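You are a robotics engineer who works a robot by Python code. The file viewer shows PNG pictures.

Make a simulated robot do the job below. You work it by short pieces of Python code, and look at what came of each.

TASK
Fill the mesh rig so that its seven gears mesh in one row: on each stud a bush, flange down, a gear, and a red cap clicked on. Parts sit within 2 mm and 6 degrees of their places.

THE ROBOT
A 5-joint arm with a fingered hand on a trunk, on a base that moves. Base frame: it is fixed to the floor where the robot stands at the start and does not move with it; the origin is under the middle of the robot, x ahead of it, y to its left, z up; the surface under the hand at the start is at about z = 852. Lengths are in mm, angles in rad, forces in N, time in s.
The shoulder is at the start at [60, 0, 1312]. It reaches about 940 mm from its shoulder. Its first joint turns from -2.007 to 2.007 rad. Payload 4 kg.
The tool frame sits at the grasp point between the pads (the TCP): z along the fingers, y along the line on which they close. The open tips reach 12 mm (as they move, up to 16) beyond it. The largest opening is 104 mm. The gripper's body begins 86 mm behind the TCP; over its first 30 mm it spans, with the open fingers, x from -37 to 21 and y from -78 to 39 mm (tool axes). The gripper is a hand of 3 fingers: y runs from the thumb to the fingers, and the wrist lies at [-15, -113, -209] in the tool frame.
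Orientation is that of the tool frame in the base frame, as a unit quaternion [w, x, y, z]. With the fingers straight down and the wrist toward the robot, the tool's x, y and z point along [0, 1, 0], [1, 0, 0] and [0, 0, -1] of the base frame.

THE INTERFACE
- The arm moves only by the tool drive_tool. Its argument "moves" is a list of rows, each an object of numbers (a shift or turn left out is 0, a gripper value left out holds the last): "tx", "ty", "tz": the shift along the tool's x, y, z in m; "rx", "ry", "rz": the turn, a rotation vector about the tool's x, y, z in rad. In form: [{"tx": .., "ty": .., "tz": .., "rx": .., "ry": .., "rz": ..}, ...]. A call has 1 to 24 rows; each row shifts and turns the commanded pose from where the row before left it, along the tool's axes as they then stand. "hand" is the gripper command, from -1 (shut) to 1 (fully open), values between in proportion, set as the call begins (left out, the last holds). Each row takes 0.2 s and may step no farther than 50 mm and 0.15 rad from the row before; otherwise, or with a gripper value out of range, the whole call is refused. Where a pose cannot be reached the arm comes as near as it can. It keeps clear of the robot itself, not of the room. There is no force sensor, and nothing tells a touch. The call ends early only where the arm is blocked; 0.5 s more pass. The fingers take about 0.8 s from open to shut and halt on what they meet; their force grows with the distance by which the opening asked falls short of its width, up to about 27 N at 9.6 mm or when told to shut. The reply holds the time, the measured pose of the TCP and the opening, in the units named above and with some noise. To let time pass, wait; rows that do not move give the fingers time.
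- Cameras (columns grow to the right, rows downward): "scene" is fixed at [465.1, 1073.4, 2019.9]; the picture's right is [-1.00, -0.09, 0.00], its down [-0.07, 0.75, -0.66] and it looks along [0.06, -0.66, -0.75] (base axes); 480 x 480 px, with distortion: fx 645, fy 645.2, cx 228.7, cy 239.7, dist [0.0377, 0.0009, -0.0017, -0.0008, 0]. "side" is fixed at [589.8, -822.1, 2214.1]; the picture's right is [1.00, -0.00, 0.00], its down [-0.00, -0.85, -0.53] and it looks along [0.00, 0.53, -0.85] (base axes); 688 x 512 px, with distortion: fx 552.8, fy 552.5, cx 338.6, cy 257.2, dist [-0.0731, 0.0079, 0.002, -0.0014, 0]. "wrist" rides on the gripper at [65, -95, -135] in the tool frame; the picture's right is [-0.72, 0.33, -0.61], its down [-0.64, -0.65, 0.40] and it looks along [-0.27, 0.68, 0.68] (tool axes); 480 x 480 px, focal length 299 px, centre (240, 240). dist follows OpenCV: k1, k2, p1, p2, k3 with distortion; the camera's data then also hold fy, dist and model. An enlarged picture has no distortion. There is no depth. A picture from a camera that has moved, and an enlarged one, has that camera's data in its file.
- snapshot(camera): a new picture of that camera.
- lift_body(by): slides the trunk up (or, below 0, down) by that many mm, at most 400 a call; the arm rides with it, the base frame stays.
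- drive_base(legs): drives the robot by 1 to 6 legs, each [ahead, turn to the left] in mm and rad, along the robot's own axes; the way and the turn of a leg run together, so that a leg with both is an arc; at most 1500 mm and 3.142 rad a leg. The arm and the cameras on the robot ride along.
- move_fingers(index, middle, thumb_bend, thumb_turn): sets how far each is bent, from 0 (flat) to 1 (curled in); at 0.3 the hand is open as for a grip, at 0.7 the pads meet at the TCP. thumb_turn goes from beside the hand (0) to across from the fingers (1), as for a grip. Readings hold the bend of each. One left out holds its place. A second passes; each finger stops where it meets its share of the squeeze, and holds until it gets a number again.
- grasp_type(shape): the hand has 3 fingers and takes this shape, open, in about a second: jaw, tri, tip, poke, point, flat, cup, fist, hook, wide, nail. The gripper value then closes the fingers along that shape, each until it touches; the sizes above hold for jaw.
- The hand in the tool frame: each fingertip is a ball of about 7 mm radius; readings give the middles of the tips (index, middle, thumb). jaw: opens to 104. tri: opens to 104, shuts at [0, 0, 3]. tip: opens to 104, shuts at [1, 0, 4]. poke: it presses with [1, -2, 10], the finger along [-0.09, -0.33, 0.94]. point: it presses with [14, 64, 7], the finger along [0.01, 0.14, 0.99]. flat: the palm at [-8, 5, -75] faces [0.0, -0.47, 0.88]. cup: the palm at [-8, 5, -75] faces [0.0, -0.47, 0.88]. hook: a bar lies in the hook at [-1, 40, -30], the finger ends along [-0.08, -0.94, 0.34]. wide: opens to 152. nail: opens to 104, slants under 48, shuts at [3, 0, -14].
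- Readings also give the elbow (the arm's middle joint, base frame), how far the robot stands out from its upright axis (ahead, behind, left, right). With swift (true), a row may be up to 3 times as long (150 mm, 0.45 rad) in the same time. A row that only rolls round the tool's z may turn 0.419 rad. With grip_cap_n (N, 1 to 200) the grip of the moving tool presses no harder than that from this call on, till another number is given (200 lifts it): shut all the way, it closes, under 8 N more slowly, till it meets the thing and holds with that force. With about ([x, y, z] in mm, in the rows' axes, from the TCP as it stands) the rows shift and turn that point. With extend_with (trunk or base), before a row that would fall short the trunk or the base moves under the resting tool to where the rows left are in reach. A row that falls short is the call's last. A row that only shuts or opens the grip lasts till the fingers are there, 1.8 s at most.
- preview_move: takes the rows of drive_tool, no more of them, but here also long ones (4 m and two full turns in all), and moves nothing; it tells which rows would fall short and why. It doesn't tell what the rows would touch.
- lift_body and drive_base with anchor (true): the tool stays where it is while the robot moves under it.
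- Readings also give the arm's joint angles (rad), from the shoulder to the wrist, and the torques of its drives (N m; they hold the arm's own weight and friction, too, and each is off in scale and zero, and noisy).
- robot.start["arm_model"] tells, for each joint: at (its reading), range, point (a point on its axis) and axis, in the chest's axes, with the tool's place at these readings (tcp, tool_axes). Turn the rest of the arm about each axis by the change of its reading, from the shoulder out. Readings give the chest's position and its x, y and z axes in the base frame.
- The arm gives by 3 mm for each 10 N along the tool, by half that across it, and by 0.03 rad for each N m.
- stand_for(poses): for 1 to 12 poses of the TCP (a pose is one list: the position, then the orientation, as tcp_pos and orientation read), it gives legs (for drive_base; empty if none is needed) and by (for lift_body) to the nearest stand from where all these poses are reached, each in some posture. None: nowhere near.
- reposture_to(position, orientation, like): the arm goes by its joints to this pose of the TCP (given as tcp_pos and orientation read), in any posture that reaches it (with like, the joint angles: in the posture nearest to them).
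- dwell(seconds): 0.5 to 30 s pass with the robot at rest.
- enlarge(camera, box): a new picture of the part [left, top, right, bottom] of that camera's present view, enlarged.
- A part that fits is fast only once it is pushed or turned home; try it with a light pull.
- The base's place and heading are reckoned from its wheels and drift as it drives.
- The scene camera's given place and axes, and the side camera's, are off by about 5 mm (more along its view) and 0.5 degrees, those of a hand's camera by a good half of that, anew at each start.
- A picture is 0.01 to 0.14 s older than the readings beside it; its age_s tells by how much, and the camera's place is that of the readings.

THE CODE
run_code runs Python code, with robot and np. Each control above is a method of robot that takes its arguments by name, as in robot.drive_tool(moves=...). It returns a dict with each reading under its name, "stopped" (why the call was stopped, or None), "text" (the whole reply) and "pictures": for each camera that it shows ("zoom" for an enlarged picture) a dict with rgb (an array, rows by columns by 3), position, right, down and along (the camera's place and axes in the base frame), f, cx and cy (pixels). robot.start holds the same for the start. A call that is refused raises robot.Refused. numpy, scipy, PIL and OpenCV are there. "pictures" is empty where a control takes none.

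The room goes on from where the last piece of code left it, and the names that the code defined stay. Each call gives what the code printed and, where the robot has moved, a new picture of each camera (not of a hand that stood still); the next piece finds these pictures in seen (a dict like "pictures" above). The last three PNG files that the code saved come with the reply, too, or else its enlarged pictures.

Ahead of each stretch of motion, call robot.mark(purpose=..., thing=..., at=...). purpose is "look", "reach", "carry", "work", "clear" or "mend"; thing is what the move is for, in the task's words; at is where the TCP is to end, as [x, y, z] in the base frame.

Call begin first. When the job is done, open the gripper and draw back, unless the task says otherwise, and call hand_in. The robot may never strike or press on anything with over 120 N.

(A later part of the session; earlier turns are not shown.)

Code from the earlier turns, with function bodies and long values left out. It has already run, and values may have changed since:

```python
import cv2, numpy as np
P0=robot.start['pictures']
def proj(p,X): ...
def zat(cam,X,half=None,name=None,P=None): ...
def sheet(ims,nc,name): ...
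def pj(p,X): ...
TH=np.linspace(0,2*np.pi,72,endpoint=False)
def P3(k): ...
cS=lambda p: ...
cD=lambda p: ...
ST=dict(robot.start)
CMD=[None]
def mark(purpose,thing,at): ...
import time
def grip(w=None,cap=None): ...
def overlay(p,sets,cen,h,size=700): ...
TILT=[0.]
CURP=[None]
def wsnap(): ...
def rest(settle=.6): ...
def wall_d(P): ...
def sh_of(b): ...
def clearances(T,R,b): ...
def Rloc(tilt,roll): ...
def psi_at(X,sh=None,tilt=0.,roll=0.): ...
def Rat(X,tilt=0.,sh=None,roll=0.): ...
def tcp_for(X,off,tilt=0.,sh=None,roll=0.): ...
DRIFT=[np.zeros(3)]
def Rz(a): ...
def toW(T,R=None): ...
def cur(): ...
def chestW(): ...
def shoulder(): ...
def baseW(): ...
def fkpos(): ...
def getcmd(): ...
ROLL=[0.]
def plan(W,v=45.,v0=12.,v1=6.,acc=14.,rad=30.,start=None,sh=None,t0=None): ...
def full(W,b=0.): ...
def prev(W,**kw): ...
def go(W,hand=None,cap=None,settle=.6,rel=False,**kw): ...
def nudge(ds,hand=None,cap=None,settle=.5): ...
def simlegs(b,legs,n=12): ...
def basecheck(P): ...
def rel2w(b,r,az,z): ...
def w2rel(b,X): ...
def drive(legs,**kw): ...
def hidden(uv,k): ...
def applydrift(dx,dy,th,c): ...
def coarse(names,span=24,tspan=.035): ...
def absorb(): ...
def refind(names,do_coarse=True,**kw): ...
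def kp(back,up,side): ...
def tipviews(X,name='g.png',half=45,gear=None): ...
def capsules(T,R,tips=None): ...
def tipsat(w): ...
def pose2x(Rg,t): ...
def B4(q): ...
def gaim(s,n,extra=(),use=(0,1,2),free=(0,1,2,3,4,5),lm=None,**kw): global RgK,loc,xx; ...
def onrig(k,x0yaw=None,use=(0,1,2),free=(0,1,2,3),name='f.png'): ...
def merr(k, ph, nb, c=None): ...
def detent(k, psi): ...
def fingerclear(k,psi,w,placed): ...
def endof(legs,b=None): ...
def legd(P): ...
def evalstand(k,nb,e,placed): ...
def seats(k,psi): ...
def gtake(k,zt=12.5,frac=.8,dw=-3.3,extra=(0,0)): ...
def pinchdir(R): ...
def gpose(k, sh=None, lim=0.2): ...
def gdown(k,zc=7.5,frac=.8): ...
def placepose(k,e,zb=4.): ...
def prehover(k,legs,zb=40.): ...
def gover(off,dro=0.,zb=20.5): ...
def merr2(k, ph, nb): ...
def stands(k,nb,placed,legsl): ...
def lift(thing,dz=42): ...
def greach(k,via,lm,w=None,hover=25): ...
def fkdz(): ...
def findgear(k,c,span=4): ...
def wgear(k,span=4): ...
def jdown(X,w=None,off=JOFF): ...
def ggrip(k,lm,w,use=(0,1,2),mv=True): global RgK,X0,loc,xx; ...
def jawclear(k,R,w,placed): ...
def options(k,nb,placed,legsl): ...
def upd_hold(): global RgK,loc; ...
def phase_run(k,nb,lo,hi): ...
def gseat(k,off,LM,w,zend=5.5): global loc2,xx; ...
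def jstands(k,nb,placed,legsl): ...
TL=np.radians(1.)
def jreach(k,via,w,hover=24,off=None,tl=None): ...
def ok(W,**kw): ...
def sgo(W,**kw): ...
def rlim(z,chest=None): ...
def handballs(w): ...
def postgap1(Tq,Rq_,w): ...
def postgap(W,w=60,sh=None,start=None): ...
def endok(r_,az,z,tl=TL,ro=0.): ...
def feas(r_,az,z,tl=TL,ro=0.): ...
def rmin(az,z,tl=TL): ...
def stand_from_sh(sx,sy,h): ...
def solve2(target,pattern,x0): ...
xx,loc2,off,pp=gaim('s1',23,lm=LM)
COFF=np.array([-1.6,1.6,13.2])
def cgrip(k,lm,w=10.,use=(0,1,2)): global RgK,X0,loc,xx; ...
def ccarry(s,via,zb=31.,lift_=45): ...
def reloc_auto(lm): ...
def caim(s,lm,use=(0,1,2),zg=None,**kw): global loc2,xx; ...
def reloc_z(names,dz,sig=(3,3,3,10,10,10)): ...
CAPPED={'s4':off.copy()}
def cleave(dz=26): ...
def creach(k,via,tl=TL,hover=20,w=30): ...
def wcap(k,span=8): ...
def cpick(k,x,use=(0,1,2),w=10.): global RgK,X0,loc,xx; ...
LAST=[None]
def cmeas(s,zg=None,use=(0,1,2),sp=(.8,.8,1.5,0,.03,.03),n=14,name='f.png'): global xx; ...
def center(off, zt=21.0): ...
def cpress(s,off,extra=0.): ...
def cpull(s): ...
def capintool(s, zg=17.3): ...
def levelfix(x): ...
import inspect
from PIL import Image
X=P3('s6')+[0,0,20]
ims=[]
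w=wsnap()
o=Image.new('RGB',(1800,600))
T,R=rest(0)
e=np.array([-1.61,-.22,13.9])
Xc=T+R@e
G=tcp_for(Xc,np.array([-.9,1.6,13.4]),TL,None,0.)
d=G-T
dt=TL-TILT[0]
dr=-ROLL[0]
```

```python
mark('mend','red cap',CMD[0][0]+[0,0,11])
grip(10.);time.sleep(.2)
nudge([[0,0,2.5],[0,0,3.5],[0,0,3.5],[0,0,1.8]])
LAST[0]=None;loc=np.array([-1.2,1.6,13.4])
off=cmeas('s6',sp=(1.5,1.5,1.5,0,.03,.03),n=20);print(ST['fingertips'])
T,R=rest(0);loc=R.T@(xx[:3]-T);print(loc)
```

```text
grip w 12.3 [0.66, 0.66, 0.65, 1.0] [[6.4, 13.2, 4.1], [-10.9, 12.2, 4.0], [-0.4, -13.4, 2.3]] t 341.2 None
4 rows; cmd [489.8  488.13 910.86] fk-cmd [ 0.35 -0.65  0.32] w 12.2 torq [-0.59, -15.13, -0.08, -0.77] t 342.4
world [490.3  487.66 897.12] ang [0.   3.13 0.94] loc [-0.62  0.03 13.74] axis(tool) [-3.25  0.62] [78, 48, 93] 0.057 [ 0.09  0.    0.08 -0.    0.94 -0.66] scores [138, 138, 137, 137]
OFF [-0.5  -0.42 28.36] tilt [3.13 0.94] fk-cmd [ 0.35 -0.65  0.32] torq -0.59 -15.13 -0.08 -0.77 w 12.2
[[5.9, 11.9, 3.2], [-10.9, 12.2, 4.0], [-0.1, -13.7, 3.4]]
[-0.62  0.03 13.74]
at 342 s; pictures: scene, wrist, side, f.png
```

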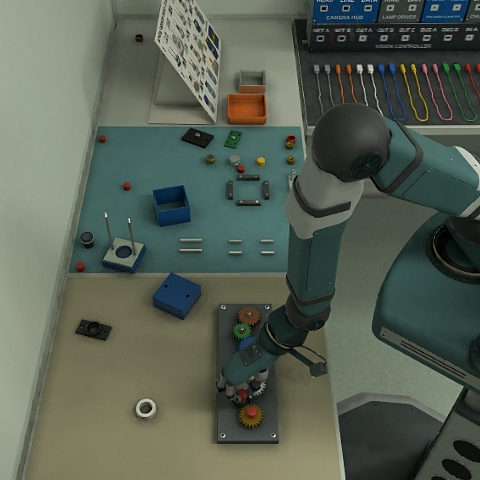

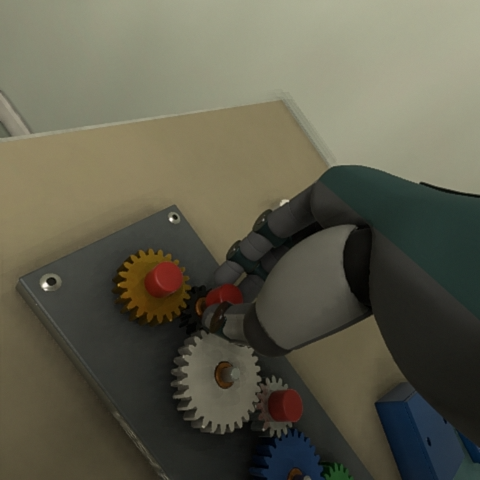

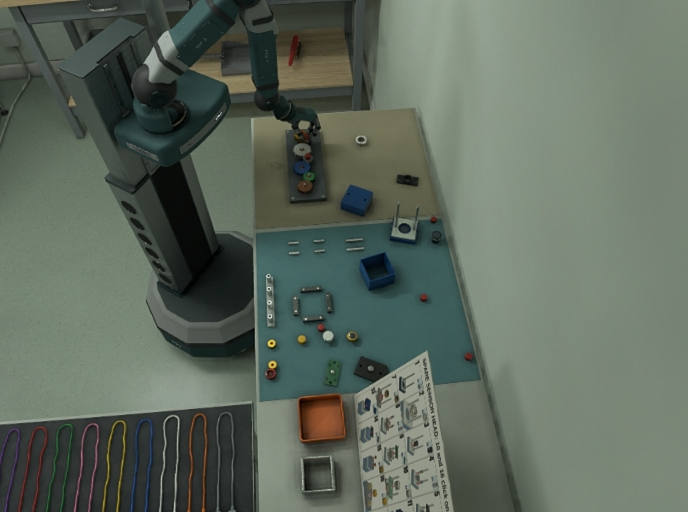

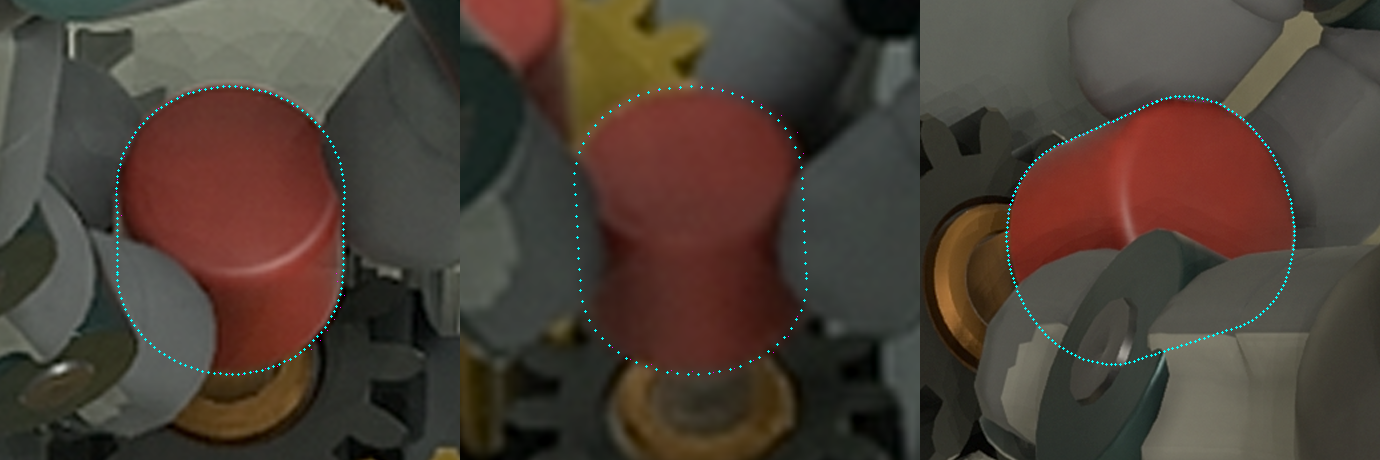

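```python
mark('mend','red cap',CMD[0][0]-[0,0,8])
center(off,zt=20.)
off=cmeas('s6');print(ST['fingertips'])
```

```text
6 rows; cmd [490.69 488.53 902.33] fk-cmd [-1.19 -0.74  1.46] w 12.4 torq [-0.67, -14.95, 0.22, -0.8] t 344.1
world [490.12 488.34 890.39] ang [0.   1.28 1.57] loc [ 0.05 -0.81 11.93] axis(tool) [-1.79  1.94] [79, 51, 97] 0.072 [ 0.07  0.    0.07 -0.    0.85 -0.04] scores [132, 131, 131, 131]
OFF [-0.68  0.25 21.63] tilt [1.28 1.57] fk-cmd [-1.19 -0.74  1.46] torq -0.67 -14.95 0.22 -0.8 w 12.4
[[6.0, 13.2, 4.3], [-10.9, 12.2, 4.0], [-0.1, -13.7, 3.4]]
at 344 s; pictures: scene, wrist, side, f.png
```

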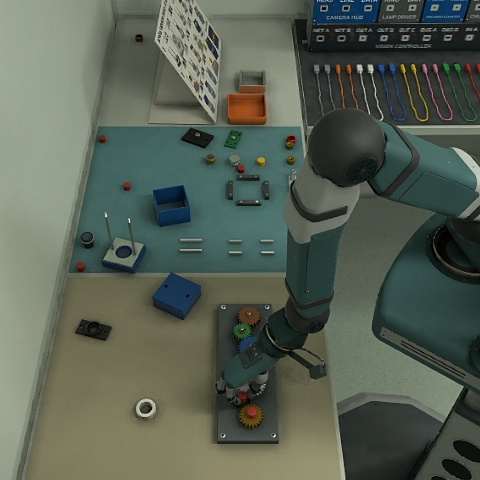

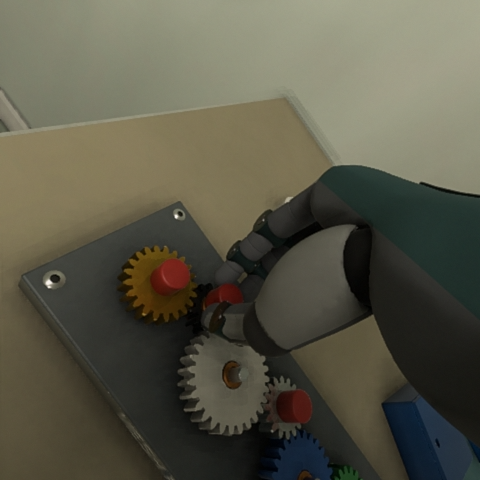

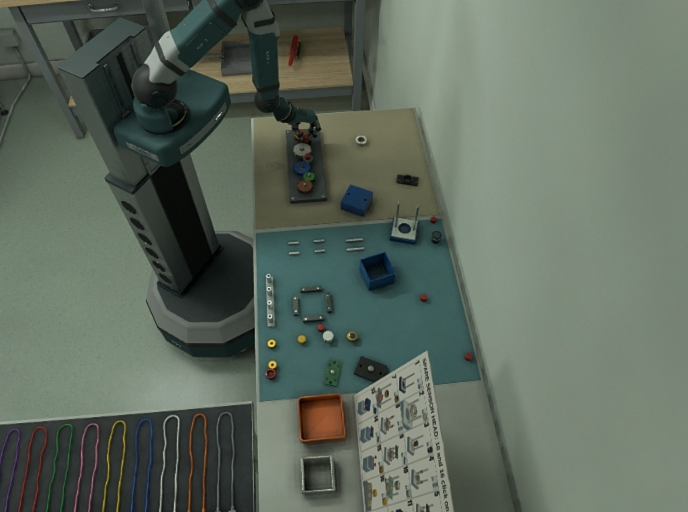

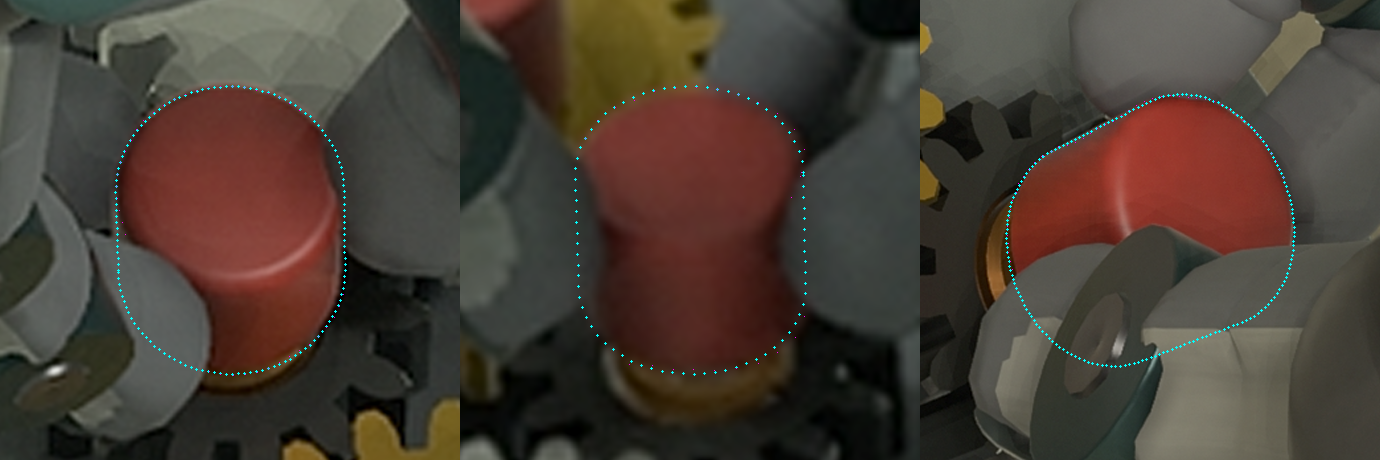

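```python
def cpress(s,off,extra=0.,w=4.,lat=.6):
    e=fkpos()-CMD[0][0]
    l=-lat*(off[:2]-[.25,0]-.6*np.clip(e[:2]-[0,-.6],-2,2));D=off[2]-.5*np.clip(fkdz()-.8,-2,2)-10.4+extra
    mark('work','red cap',CMD[0][0]-[0,0,off[2]-16.1])
    nudge([np.r_[l,-.1*D],[0,0,-.22*D],[0,0,-.24*D],[0,0,-.24*D],[0,0,-.2*D]],hand=w)
    o=cmeas(s,zg=16.5,sp=(.5,.5,1.,0,.03,.03),name='a.png');print(ST['fingertips']);return o
o=cpress('s6',off,w=4.5)
```

```text
5 rows; cmd [490.82 488.33 891.43] fk-cmd [0.65 0.83 5.17] w 10.2 torq [1.68, -12.39, 0.03, -0.13] t 345.6
world [490.34 488.46 885.02] ang [0.   1.42 1.74] loc [ 0.31 -0.5   6.41] axis(tool) [-1.99  2.03] [82, 49, 85] 0.064 [ 0.04 -0.    0.04 -0.01 -1.07  2.08] scores [134, 134, 134, 134]
OFF [-0.46  0.37 16.26] tilt [1.42 1.74] fk-cmd [0.65 0.83 5.17] torq 1.68 -12.39 0.03 -0.13 w 10.2
[[6.2, 12.0, 2.9], [-10.7, 10.5, 3.2], [1.1, -13.1, 2.6]]
at 346 s; pictures: scene, wrist, side, a.png
```

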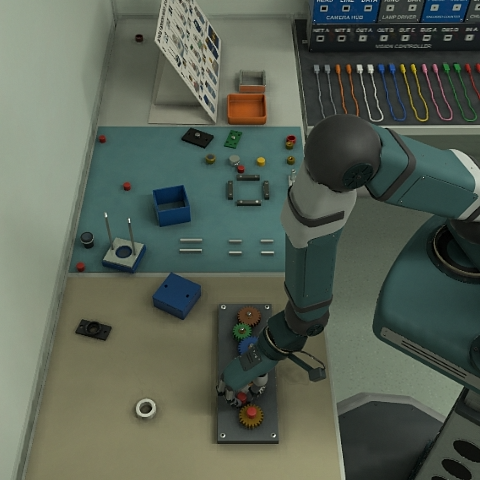

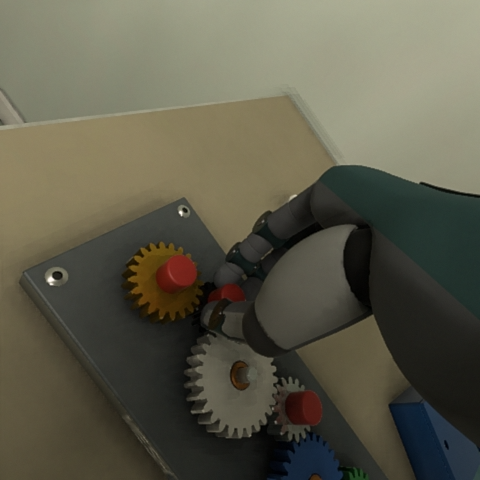

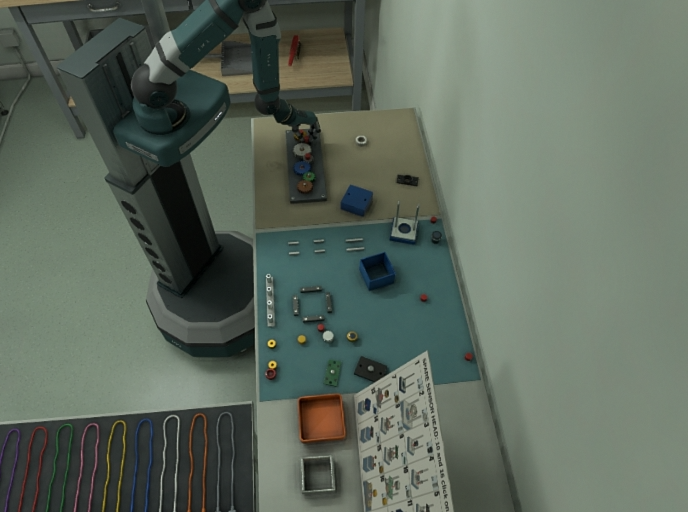

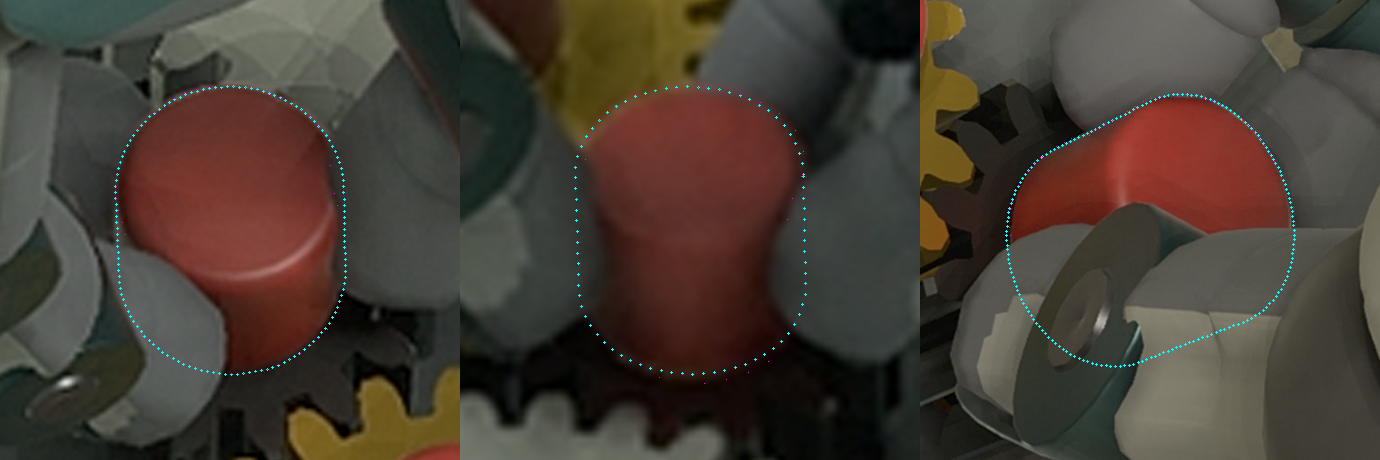

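```python
o=cpull('s6');print(ST['fingertips'])
```

```text
4 rows; cmd [490.82 488.33 899.8 ] fk-cmd [0.88 0.79 0.53] w 10.3 torq [0.72, -15.92, 0.46, -0.86] t 346.9
world [490.23 488.5  885.2 ] ang [0.   1.43 2.62] loc [ 0.39 -0.73 14.6 ] axis(tool) [-2.35  2.84] [80, 51, 83] 0.053 [ 0.09  0.    0.09 -0.    1.51 -0.54] scores [144, 144, 142, 142]
OFF [-0.57  0.41 16.44] tilt [1.43 2.62] fk-cmd [0.88 0.79 0.53] torq 0.72 -15.92 0.46 -0.86 w 10.3
[[5.4, 13.4, 3.7], [-11.4, 10.8, 3.1], [2.9, -15.1, 3.0]]
at 347 s; pictures: scene, wrist, side, f.png
```

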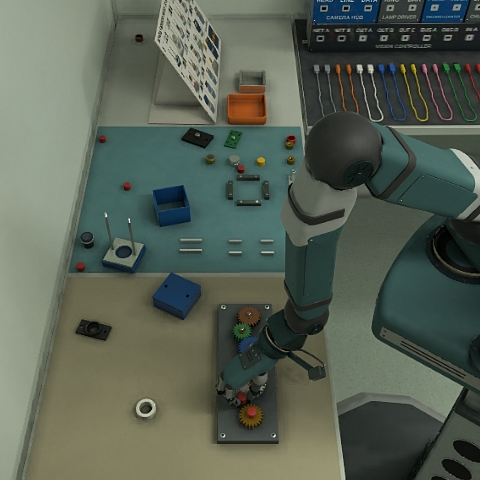

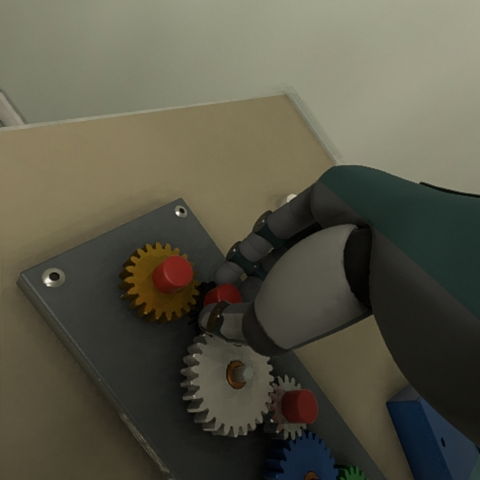

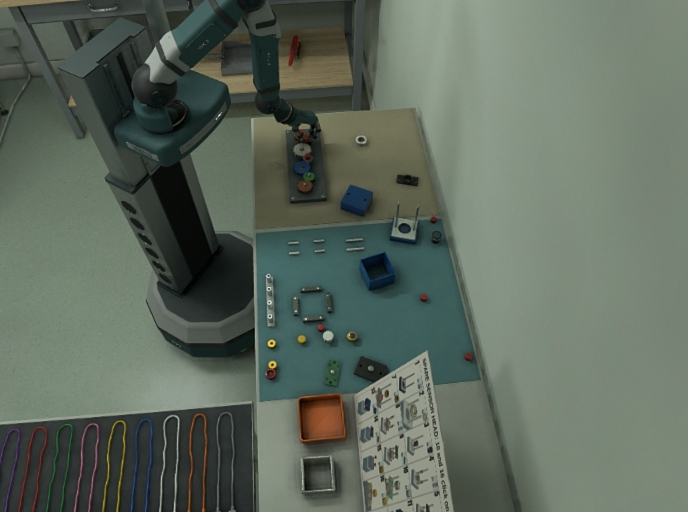

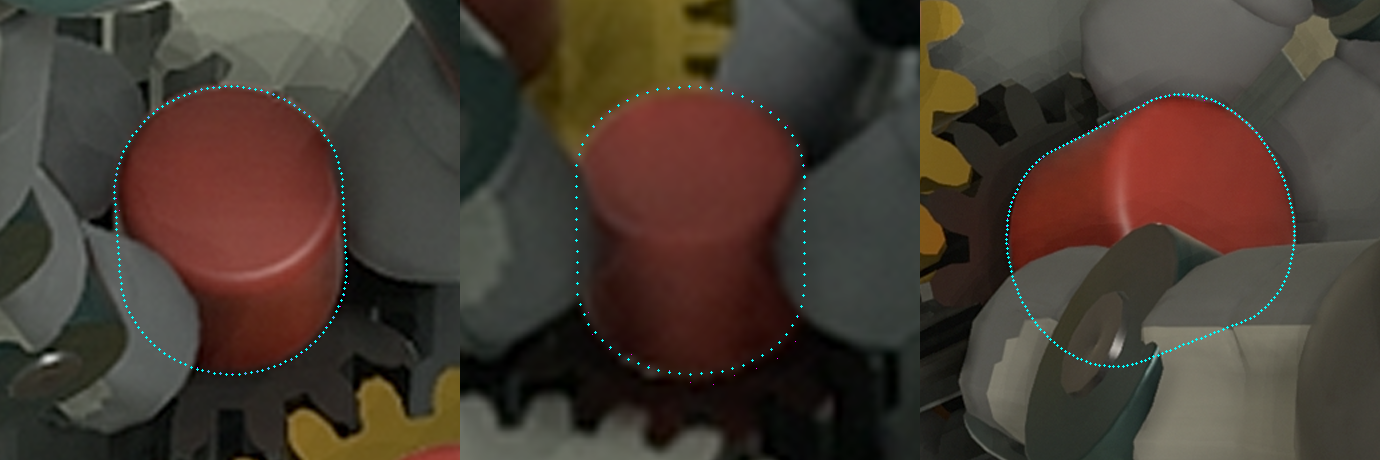

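```python
CAPPED['s6']='c6' if isinstance(CAPPED,dict) else None
print(CAPPED)
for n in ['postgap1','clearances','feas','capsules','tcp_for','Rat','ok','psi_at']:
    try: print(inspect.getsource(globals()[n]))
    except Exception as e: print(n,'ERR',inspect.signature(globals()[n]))
print(COFF,[ (k,P3(k)) for k in ['c1','c2','c3','c4']], DRIFT, baseW())
```

```text
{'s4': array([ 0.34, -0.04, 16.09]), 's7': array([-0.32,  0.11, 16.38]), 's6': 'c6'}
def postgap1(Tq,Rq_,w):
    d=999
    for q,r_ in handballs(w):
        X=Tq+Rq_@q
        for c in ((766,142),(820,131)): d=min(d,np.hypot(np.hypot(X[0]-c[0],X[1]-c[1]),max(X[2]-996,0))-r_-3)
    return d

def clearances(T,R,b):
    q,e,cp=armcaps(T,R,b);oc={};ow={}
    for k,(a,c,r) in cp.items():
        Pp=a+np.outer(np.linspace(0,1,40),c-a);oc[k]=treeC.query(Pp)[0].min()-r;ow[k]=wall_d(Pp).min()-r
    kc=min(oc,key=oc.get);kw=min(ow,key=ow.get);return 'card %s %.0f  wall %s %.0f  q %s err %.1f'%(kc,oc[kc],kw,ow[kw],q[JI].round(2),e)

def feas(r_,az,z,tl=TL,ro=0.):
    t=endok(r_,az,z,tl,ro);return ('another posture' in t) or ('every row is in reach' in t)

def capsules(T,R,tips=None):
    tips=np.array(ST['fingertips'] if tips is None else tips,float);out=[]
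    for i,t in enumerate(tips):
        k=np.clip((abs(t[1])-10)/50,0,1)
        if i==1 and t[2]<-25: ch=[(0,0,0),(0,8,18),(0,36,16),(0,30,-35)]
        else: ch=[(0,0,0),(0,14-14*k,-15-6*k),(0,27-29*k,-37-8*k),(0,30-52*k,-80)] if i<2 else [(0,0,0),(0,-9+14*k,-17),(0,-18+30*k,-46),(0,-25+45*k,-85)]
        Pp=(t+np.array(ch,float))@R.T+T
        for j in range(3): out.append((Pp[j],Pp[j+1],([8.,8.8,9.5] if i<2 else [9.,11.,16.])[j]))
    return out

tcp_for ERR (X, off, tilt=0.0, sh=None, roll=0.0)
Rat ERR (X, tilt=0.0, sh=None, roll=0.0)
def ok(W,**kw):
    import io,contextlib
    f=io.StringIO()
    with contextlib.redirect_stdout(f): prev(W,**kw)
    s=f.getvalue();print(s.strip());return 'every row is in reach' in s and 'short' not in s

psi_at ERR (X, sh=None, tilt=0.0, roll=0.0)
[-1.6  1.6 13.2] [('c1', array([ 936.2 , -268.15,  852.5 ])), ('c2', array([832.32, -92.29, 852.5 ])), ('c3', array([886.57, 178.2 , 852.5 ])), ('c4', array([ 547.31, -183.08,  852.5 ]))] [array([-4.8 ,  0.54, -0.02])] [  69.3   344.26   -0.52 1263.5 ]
at 347 s; pictures: none, as the robot has not moved
```

```python
CAPPED['s6']=o
b=baseW();X=P3('c3')
for tl in np.radians([1,3,5,7]):
    G=tcp_for(X,np.array([-.7,1.6,13.4]),tl,None,0.);R_=Rat(G,tl,None,0.)
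    hb=[(G+R_@q,r_) for q,r_ in handballs(31)]
    wd=min(wall_d(np.array([x]))[0]-r_ for x,r_ in hb)
    print(np.degrees(tl).round(),G,np.hypot(*(G[:2]-sh_of(b)[:2])) if True else 0,'post',postgap1(G,R_,31),'wall',wd,clearances(G,R_,b))
p=zat('side',X,50);Image.fromarray(p['rgb']).save('a.png')
p=zat('scene',X+[-40,-20,30],60);Image.fromarray(p['rgb']).save('b.png')
print(handballs(31))
```

```text
1.0 [884.91 179.24 865.87] 775.5961207619006 post 16.94583800734653 wall 0.994684818109036 card neck 501  wall pip 11  q [-0.33  1.55  0.6   0.33  0.  ] err 0.0
3.0 [884.45 179.33 865.8 ] 775.1307197011234 post 16.895635367702745 wall 2.820514141097348 card neck 501  wall pip 13  q [-0.33  1.51  0.68  0.25  0.  ] err 0.0
5.0 [884.   179.42 865.71] 774.6681193188481 post 14.322527899971575 wall 4.682628782805125 card neck 502  wall pip 14  q [-0.33  1.49  0.75  0.17  0.  ] err 0.0
7.0 [883.55 179.51 865.61] 774.2088832204482 post 11.933758830499059 wall 6.578760043378576 card neck 503  wall pip 16  q [-0.33  1.47  0.81  0.1   0.  ] err 0.0
[(array([  65.,  -95., -135.]), 25), (array([  25., -100., -165.]), 15), (array([-2. , 25.5,  0. ]), 18), (array([ -2. ,  35.5, -40. ]), 22), (array([  0. , -25.5,   0. ]), 12), (array([  0., -55., -50.]), 18), (array([  -8.,  -50., -100.]), 32), (array([ -8.,  15., -95.]), 30), (array([ -12.,  -85., -165.]), 38)]
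at 347 s; pictures: a.png, b.png
```

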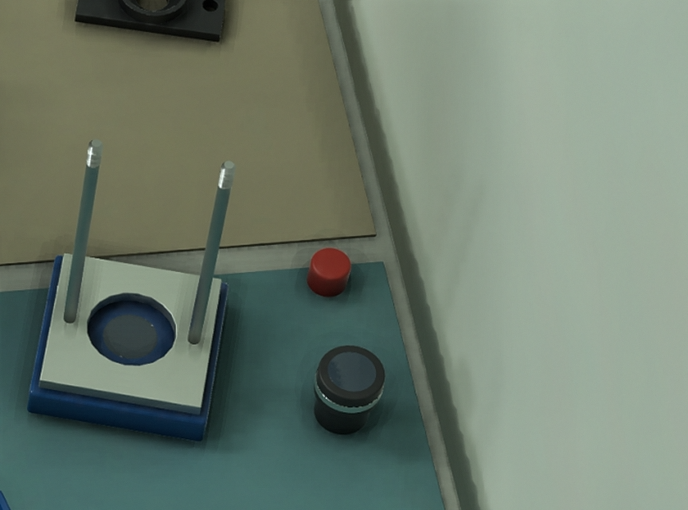

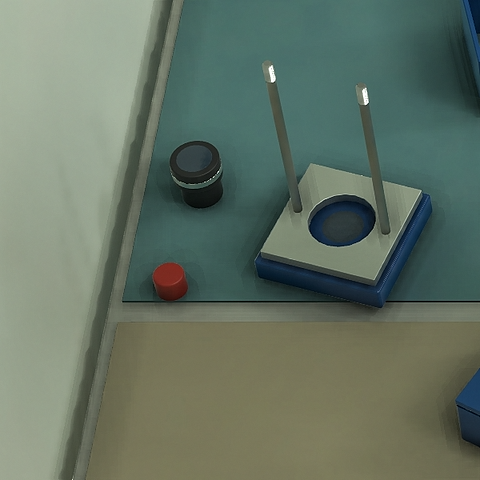

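```python
import matplotlib
def prof(cam,y,xs,z=852.):
    X=np.array([935.-.0935*y+0,y,z]);p=zat(cam,X,40 if cam=='scene' else 57);p=cS(p) if cam=='scene' else cD(p)
    out=[]
    for x in xs:
        Pp=np.array([[x-.0935*(y+dy),y+dy,z] for dy in np.linspace(-25,25,21)]);uv=pj(p,Pp)
        from scipy.ndimage import map_coordinates
        out.append(map_coordinates(p['rgb'].astype(float).mean(2),[uv[:,1],uv[:,0]],order=1).mean())
    return np.array(out)
xs=np.arange(915,975,1.5)
for y in (-200,20,260):
    for cam in ('scene','side'):
        print(y,cam,' '.join('%d'%v for v in prof(cam,y,xs)))
print(' '.join('%d'%v for v in xs))
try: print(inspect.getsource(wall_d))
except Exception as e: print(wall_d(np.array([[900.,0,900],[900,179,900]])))
```

```text
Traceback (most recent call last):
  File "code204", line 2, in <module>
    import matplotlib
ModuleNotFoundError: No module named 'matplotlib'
at 347 s; pictures: none, as the robot has not moved
```

```python
from scipy.ndimage import map_coordinates
def prof_(cam,y,xs,z=852.):
    X=np.array([935.-.0935*y+0,y,z]);p=zat(cam,X,40 if cam=='scene' else 57);p=cS(p) if cam=='scene' else cD(p)
    out=[]
    for x in xs:
        Pp=np.array([[x-.0935*(y+dy),y+dy,z] for dy in np.linspace(-25,25,21)]);uv=pj(p,Pp)
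        out.append(map_coordinates(p['rgb'].astype(float).mean(2),[uv[:,1],uv[:,0]],order=1).mean())
    return np.array(out)
xs_=np.arange(920,975,1.5)
for y_ in (-200,20,260):
    for cam_ in ('scene','side '):
        print('%4d'%y_,cam_,' '.join('%3d'%v for v in prof_(cam_.strip(),y_,xs_)))
print('          ',' '.join('%d'%v for v in xs_))
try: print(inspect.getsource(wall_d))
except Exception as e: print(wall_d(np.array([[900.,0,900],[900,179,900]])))
```

```text
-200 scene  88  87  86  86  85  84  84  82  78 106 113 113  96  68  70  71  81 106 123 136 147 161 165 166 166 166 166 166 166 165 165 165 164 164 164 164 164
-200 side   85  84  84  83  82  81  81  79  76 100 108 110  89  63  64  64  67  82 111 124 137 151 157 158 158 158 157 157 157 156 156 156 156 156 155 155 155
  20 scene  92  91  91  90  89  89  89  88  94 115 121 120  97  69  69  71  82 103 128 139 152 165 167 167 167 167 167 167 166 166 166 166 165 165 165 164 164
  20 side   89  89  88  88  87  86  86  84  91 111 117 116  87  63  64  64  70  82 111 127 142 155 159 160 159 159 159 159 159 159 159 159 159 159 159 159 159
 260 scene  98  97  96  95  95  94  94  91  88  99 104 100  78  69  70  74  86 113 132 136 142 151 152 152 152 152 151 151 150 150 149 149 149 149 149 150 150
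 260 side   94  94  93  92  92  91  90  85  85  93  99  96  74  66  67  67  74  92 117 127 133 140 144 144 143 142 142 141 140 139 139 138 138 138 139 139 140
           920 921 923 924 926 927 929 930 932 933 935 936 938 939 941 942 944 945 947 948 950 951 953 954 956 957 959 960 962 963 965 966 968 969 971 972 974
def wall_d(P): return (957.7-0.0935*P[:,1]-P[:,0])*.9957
at 347 s; pictures: 2122_zoom.png, 2123_zoom.png, 2124_zoom.png
```

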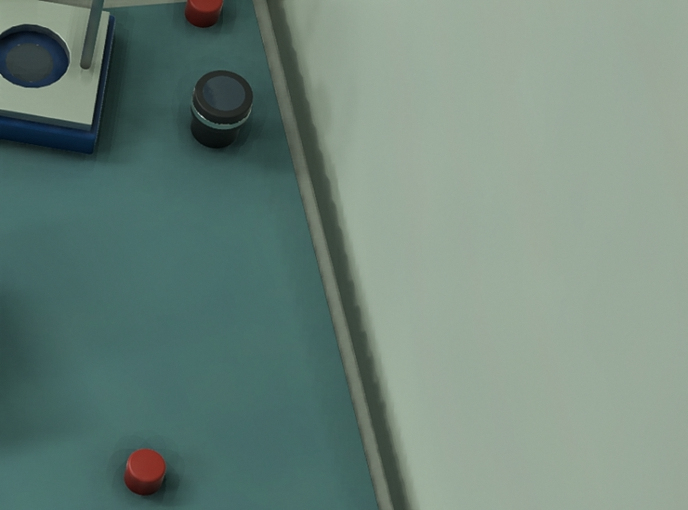

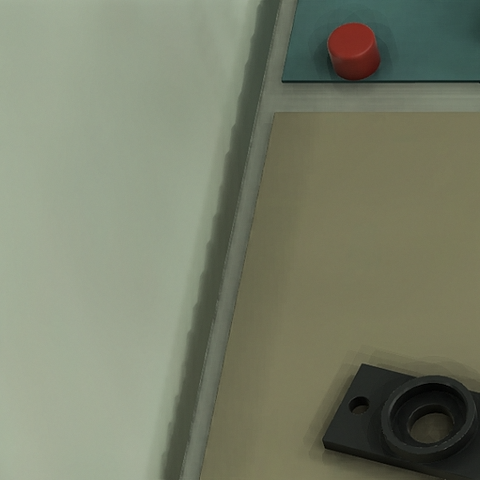

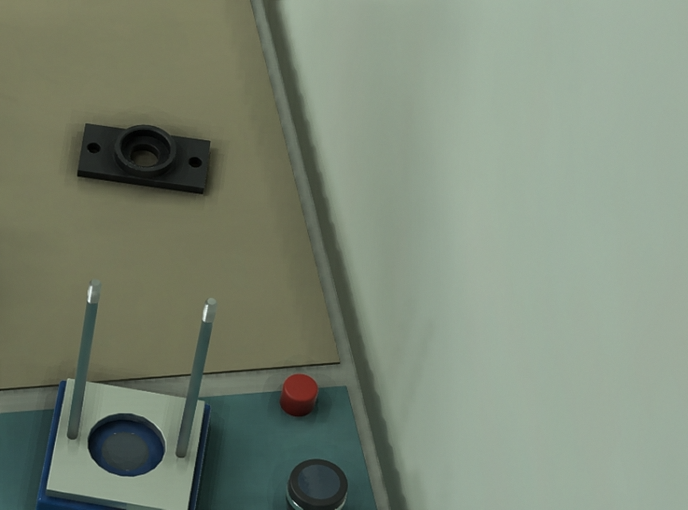

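```python
ims=[]
for box in ([330,0,460,97],[340,50,460,139]):
    p=cD(robot.enlarge(camera='side',box=box)['pictures']['zoom'])
    im=Image.fromarray(p['rgb']);from PIL import ImageDraw;d_=ImageDraw.Draw(im)
    for x0,col in ((938,(255,0,0)),(950,(0,255,0)),(958,(0,128,255))):
        ys=np.arange(900,3000,60.);uv=pj(p,np.c_[x0-.0935*ys,ys,0*ys])
        for u,v in uv:d_.ellipse([u-1,v-1,u+1,v+1],fill=col)
    ims.append(im)
ims[0].save('a.png');ims[1].save('b.png')
```

```text
at 347 s; pictures: a.png, b.png
```

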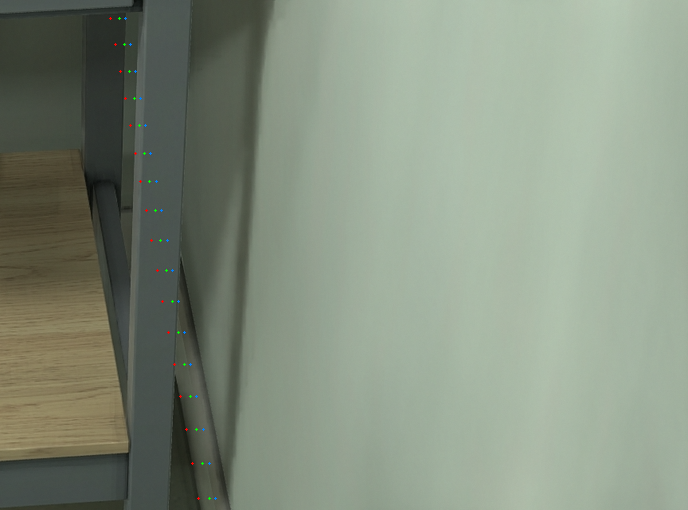

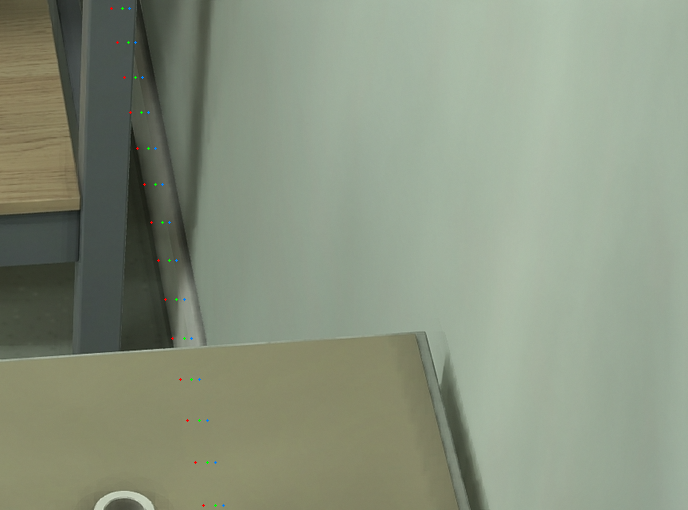

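```python
from scipy.ndimage import gaussian_filter
def avgz(cam,box,n=4):
    ps=[robot.enlarge(camera=cam,box=box)['pictures']['zoom'] for _ in range(n)]
    p=dict(ps[0]);p['rgb']=np.mean([q['rgb'].astype(float) for q in ps],0);return cS(p) if cam=='scene' else cD(p)
Pw=np.array([[950-.0935*y,y,z] for y in (-350,450) for z in (870,1150)])
for cam in ('scene','side'):print(cam,proj(P0[cam],Pw).round())
WS=avgz('scene',[0,90,260,350]);WD=avgz('side',[400,130,688,344])
ys=np.arange(-300,420,2.);zs=np.arange(1150,862,-2.);Yg,Zg=np.meshgrid(ys,zs)
def rect(p,x0):
    uv=pj(p,np.c_[(x0-.0935*Yg).ravel(),Yg.ravel(),Zg.ravel()]);g=p['rgb'].mean(2)
    return map_coordinates(g,[uv[:,1],uv[:,0]],order=1,cval=np.nan).reshape(Yg.shape)
def hp(a,s1=1.5,s2=14):
    m=np.isfinite(a).astype(float);a0=np.nan_to_num(a)
    return np.where(m>0,gaussian_filter(a0,s1)/(gaussian_filter(m,s1)+1e-9)-gaussian_filter(a0,s2)/(gaussian_filter(m,s2)+1e-9),np.nan)
a,b_=hp(rect(WS,953)),hp(rect(WD,953))
Image.fromarray(np.clip(128+30*np.nan_to_num(np.vstack([a,b_])),0,255).astype('uint8')).resize((1080,2*len(zs)*3)).save('a.png')
for x0 in range(940,970,2):
    a,b_=hp(rect(WS,x0)),hp(rect(WD,x0));m=np.isfinite(a)&np.isfinite(b_)&(abs(a)<4)&(abs(b_)<4)&(Zg>885)
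    print(x0,round(np.corrcoef(a[m],b_[m])[0,1],3),m.sum())
```

```text
scene [[ 91. 118.]
 [ 72.  28.]
 [ 36. 370.]
 [ -1. 285.]]
side [[493. 382.]
 [525. 337.]
 [435. 148.]
 [448.  81.]]
940 0.352 33232
942 0.348 34704
944 0.458 35740
946 0.534 36818
948 0.64 38086
950 0.711 40221
952 0.698 40759
954 0.773 40734
956 0.76 40733
958 0.658 40735
960 0.533 40737
962 0.419 40729
964 0.322 40723
966 0.237 40718
968 0.159 40711
at 347 s; pictures: a.png
```

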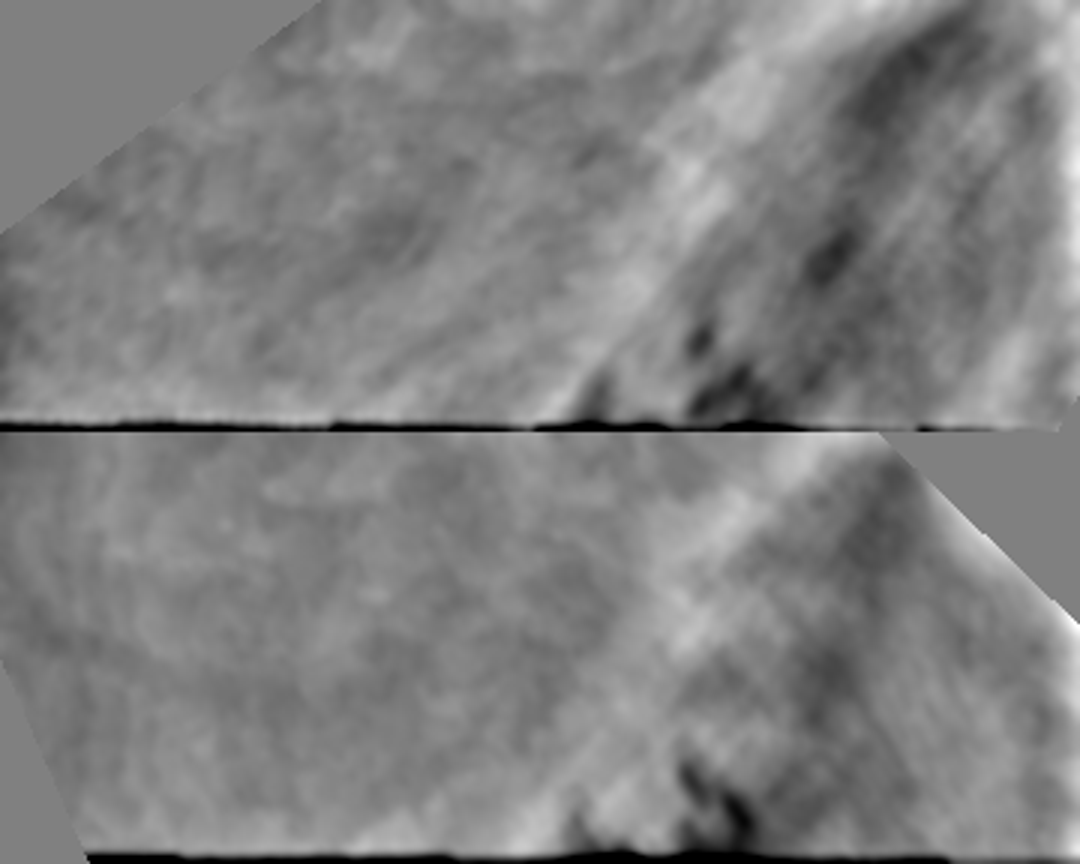

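```python
def wall_d(P): return (954.0-0.0935*P[:,1]-P[:,0])*.9957
CURP[0]=None;T,R=rest(0);T=fkpos();cp=capsules(T,R);ims=[]
for cam in ('side','scene'):
    X=T+R@[0,25,-25];p=zat(cam,X,30 if cam=='side' else 36);p=cD(p) if cam=='side' else cS(p);sets_=[]
    for a,b_,r_ in cp[:6]:
        for t in (a,b_):
            v=t-p['position'];v/=np.linalg.norm(v);u=np.cross(v,[.1,.2,1]);u/=np.linalg.norm(u);sets_.append((t+r_*(np.outer(np.cos(TH),u)+np.outer(np.sin(TH),np.cross(v,u))),(0,255,255)))
    ims.append(overlay(p,sets_,X,235,size=720))
sheet(ims,2,'a.png');print(ST['fingertips'],np.degrees(psi_at(T)))
```

```text
[[5.4, 13.4, 3.7], [-11.4, 10.8, 3.1], [2.9, -15.1, 3.0]] 23.135041807852883
at 347 s; pictures: a.png
```

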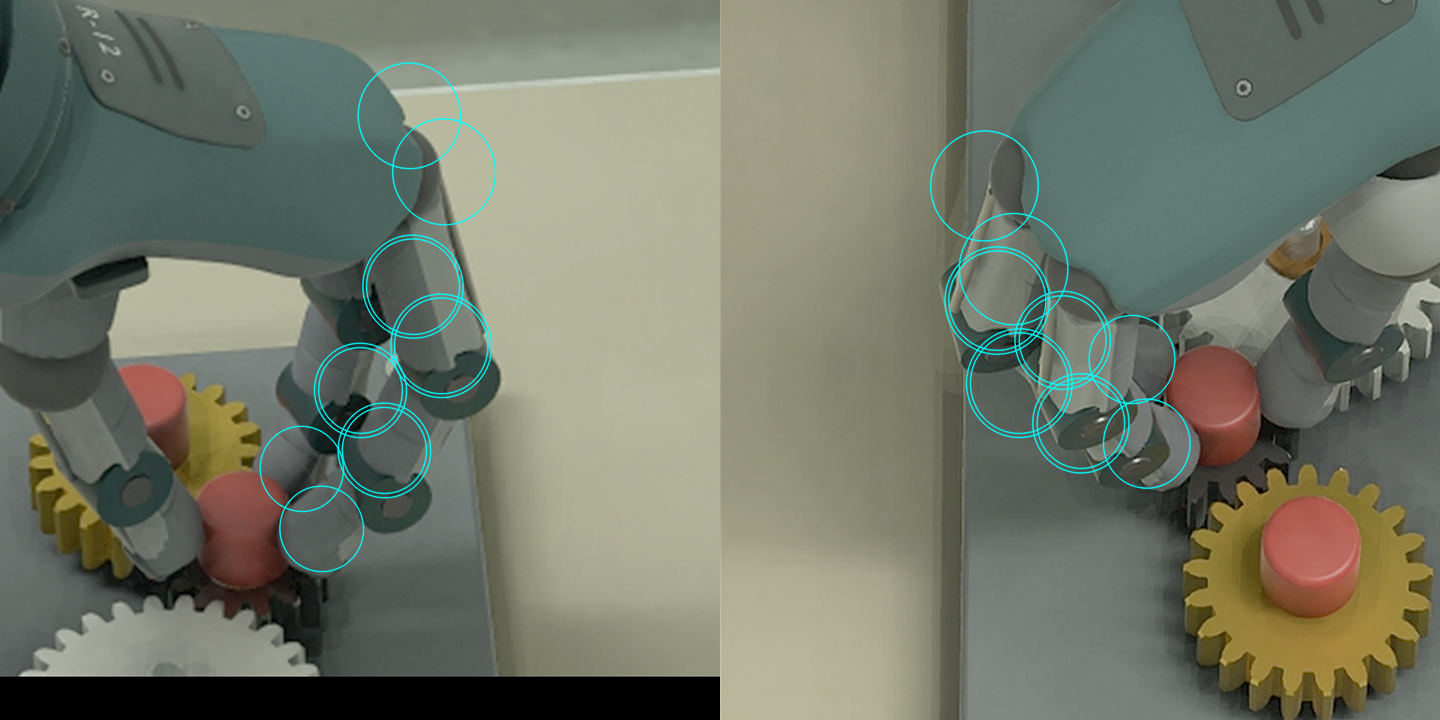

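```python
def knuck(T,R,w):
    # gap from the knuckles and tips to the wall
    t=w/2+7;ym=45.5+.58*(t-10.8);pts=[(-1.5,ym,-36),(-20.5,ym,-36),(15.5,ym-5.5,-36),(-3,ym-5.5,-36),(6,t+7,4),(-11,t+7,4),(-1.5,t+.5*(ym-t)+7,-14),(-20,41,-80),(10,36,-80)]
    return wall_d(np.array(pts)@R.T+T).min()
tl3=np.radians(5);X=P3('c3');OFFC=np.array([-.8,1.6,13.5])
G=tcp_for(X,OFFC,tl3,None,0.);print(G,knuck(G,Rat(G,tl3,None,0.),28),postgap1(G,Rat(G,tl3,None,0.),28))
H=G+[-3.5,2,20]
W=[np.r_[CMD[0][0]+[0,0,24],TL,0],np.r_[600,430,945,TL,0],np.r_[800,255,935,tl3,0],np.r_[H+[-10,9,16],tl3,0],np.r_[H,tl3,0]]
print(postgap(W,28));ok(W,v0=8,rad=55)
print(feas(384,np.radians(51),895,tl3),feas(384,51,895,tl3))
```

```text
[884.01 179.52 865.81] 7.296674932668656 14.444005291696833
[398, 291, 84, 28, 19]
15 rows: every row is in reach
True True
at 347 s; pictures: scene, wrist, side
```

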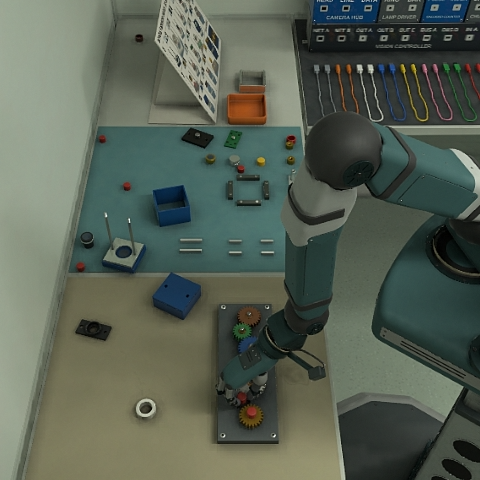

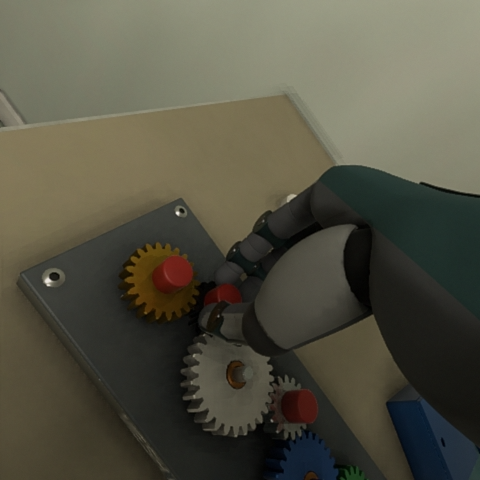

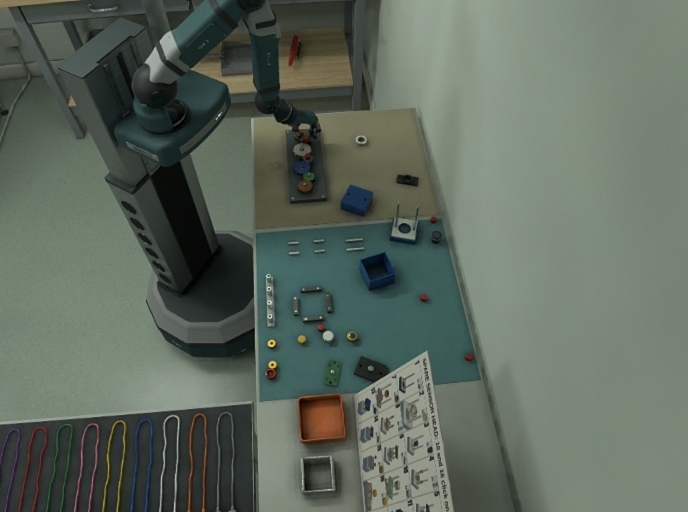

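```python
cleave()
mark('reach','red cap',G)
sgo(W[1:],v0=14,rad=55)
x=wcap('c3',8)
T,R=rest(0);e=R.T@(x[:3]-T);print(e,fkpos()-T)
p=zat('side',P3('c3')+[-20,0,40],50);Image.fromarray(p['rgb']).save('b.png')
```

```text
grip w 28.1 [0.6, 0.59, 0.59, 1.0] [[5.9, 20.9, 3.4], [-12.5, 21.2, 3.7], [0.6, -22.4, 3.2]] t 347.8 None
2 rows: every row is in reach
2 rows; cmd [490.82 488.33 925.8 ] read-cmd [ 0.29 -2.14  1.4 ] fk-cmd [ 0.32 -0.59  2.44] w 28.0 t 348.5
14 rows: every row is in reach
14 rows; cmd [880.51 181.52 885.81] read-cmd [-0.52 -2.01  1.79] fk-cmd [ 0.02 -2.16  2.73] w 28.0 t 351.9
wrist sees c3 [-0.52  4.23  0.  ] blob [-0.87  4.82]
[ 1.95  2.34 33.64] [ 0.02 -2.16  2.73]
at 352 s; pictures: scene, wrist, side, a.png, b.png
```

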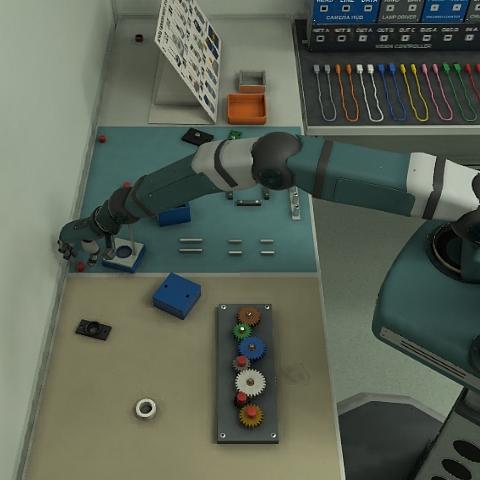

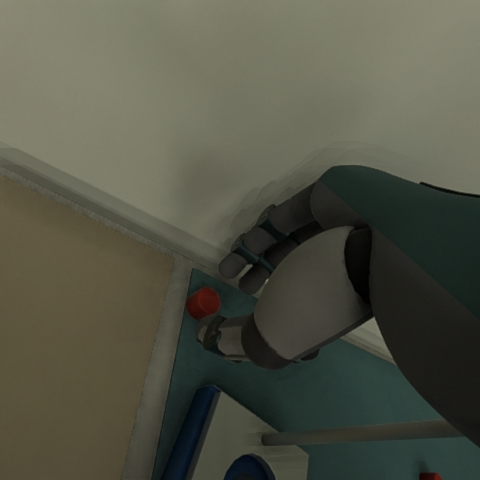

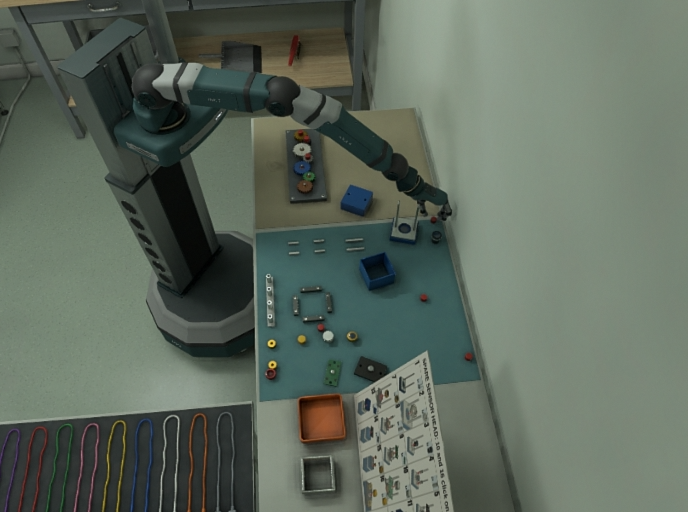

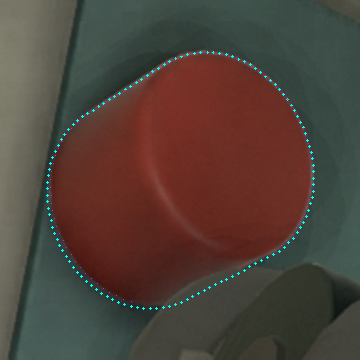

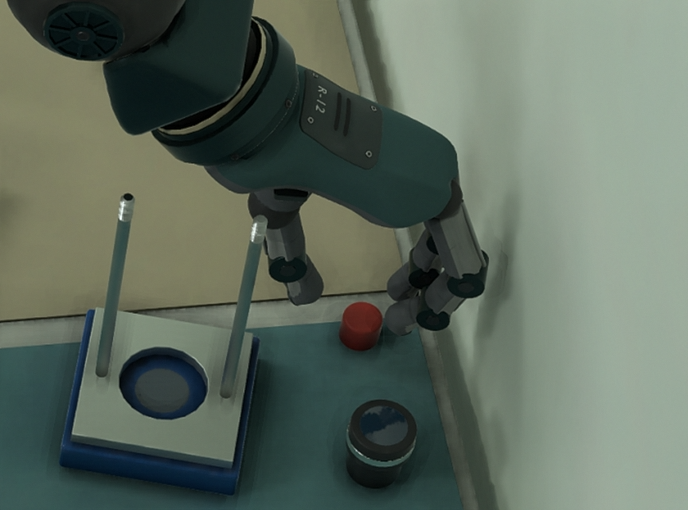

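```python
def tips3(T,R,name='g.png',rad=30):
    tp=np.array(ST['fingertips'])@R.T+T;ims=[];X=T+R@[0,0,4]
    for p in [cS(zat('scene',X)),cD(zat('side',X))]:
        sets_=[]
        for t in tp:
            v=t-p['position'];v/=np.linalg.norm(v);a=np.cross(v,[.1,.2,1]);a/=np.linalg.norm(a);sets_.append((t+7*(np.outer(np.cos(TH),a)+np.outer(np.sin(TH),np.cross(v,a))),(0,255,255)))
        ims.append(overlay(p,sets_,X,min(235,rad*1.3*p['f']/((X-p['position'])@p['along'])),size=720))
    sheet(ims,2,name)
Tt=T+np.r_[P3('c3')[:2]-x[:2],0]
tips3(Tt,R);print(Tt-T)
```

```text
[ 0.52 -4.23  0.  ]
at 352 s; pictures: g.png
```

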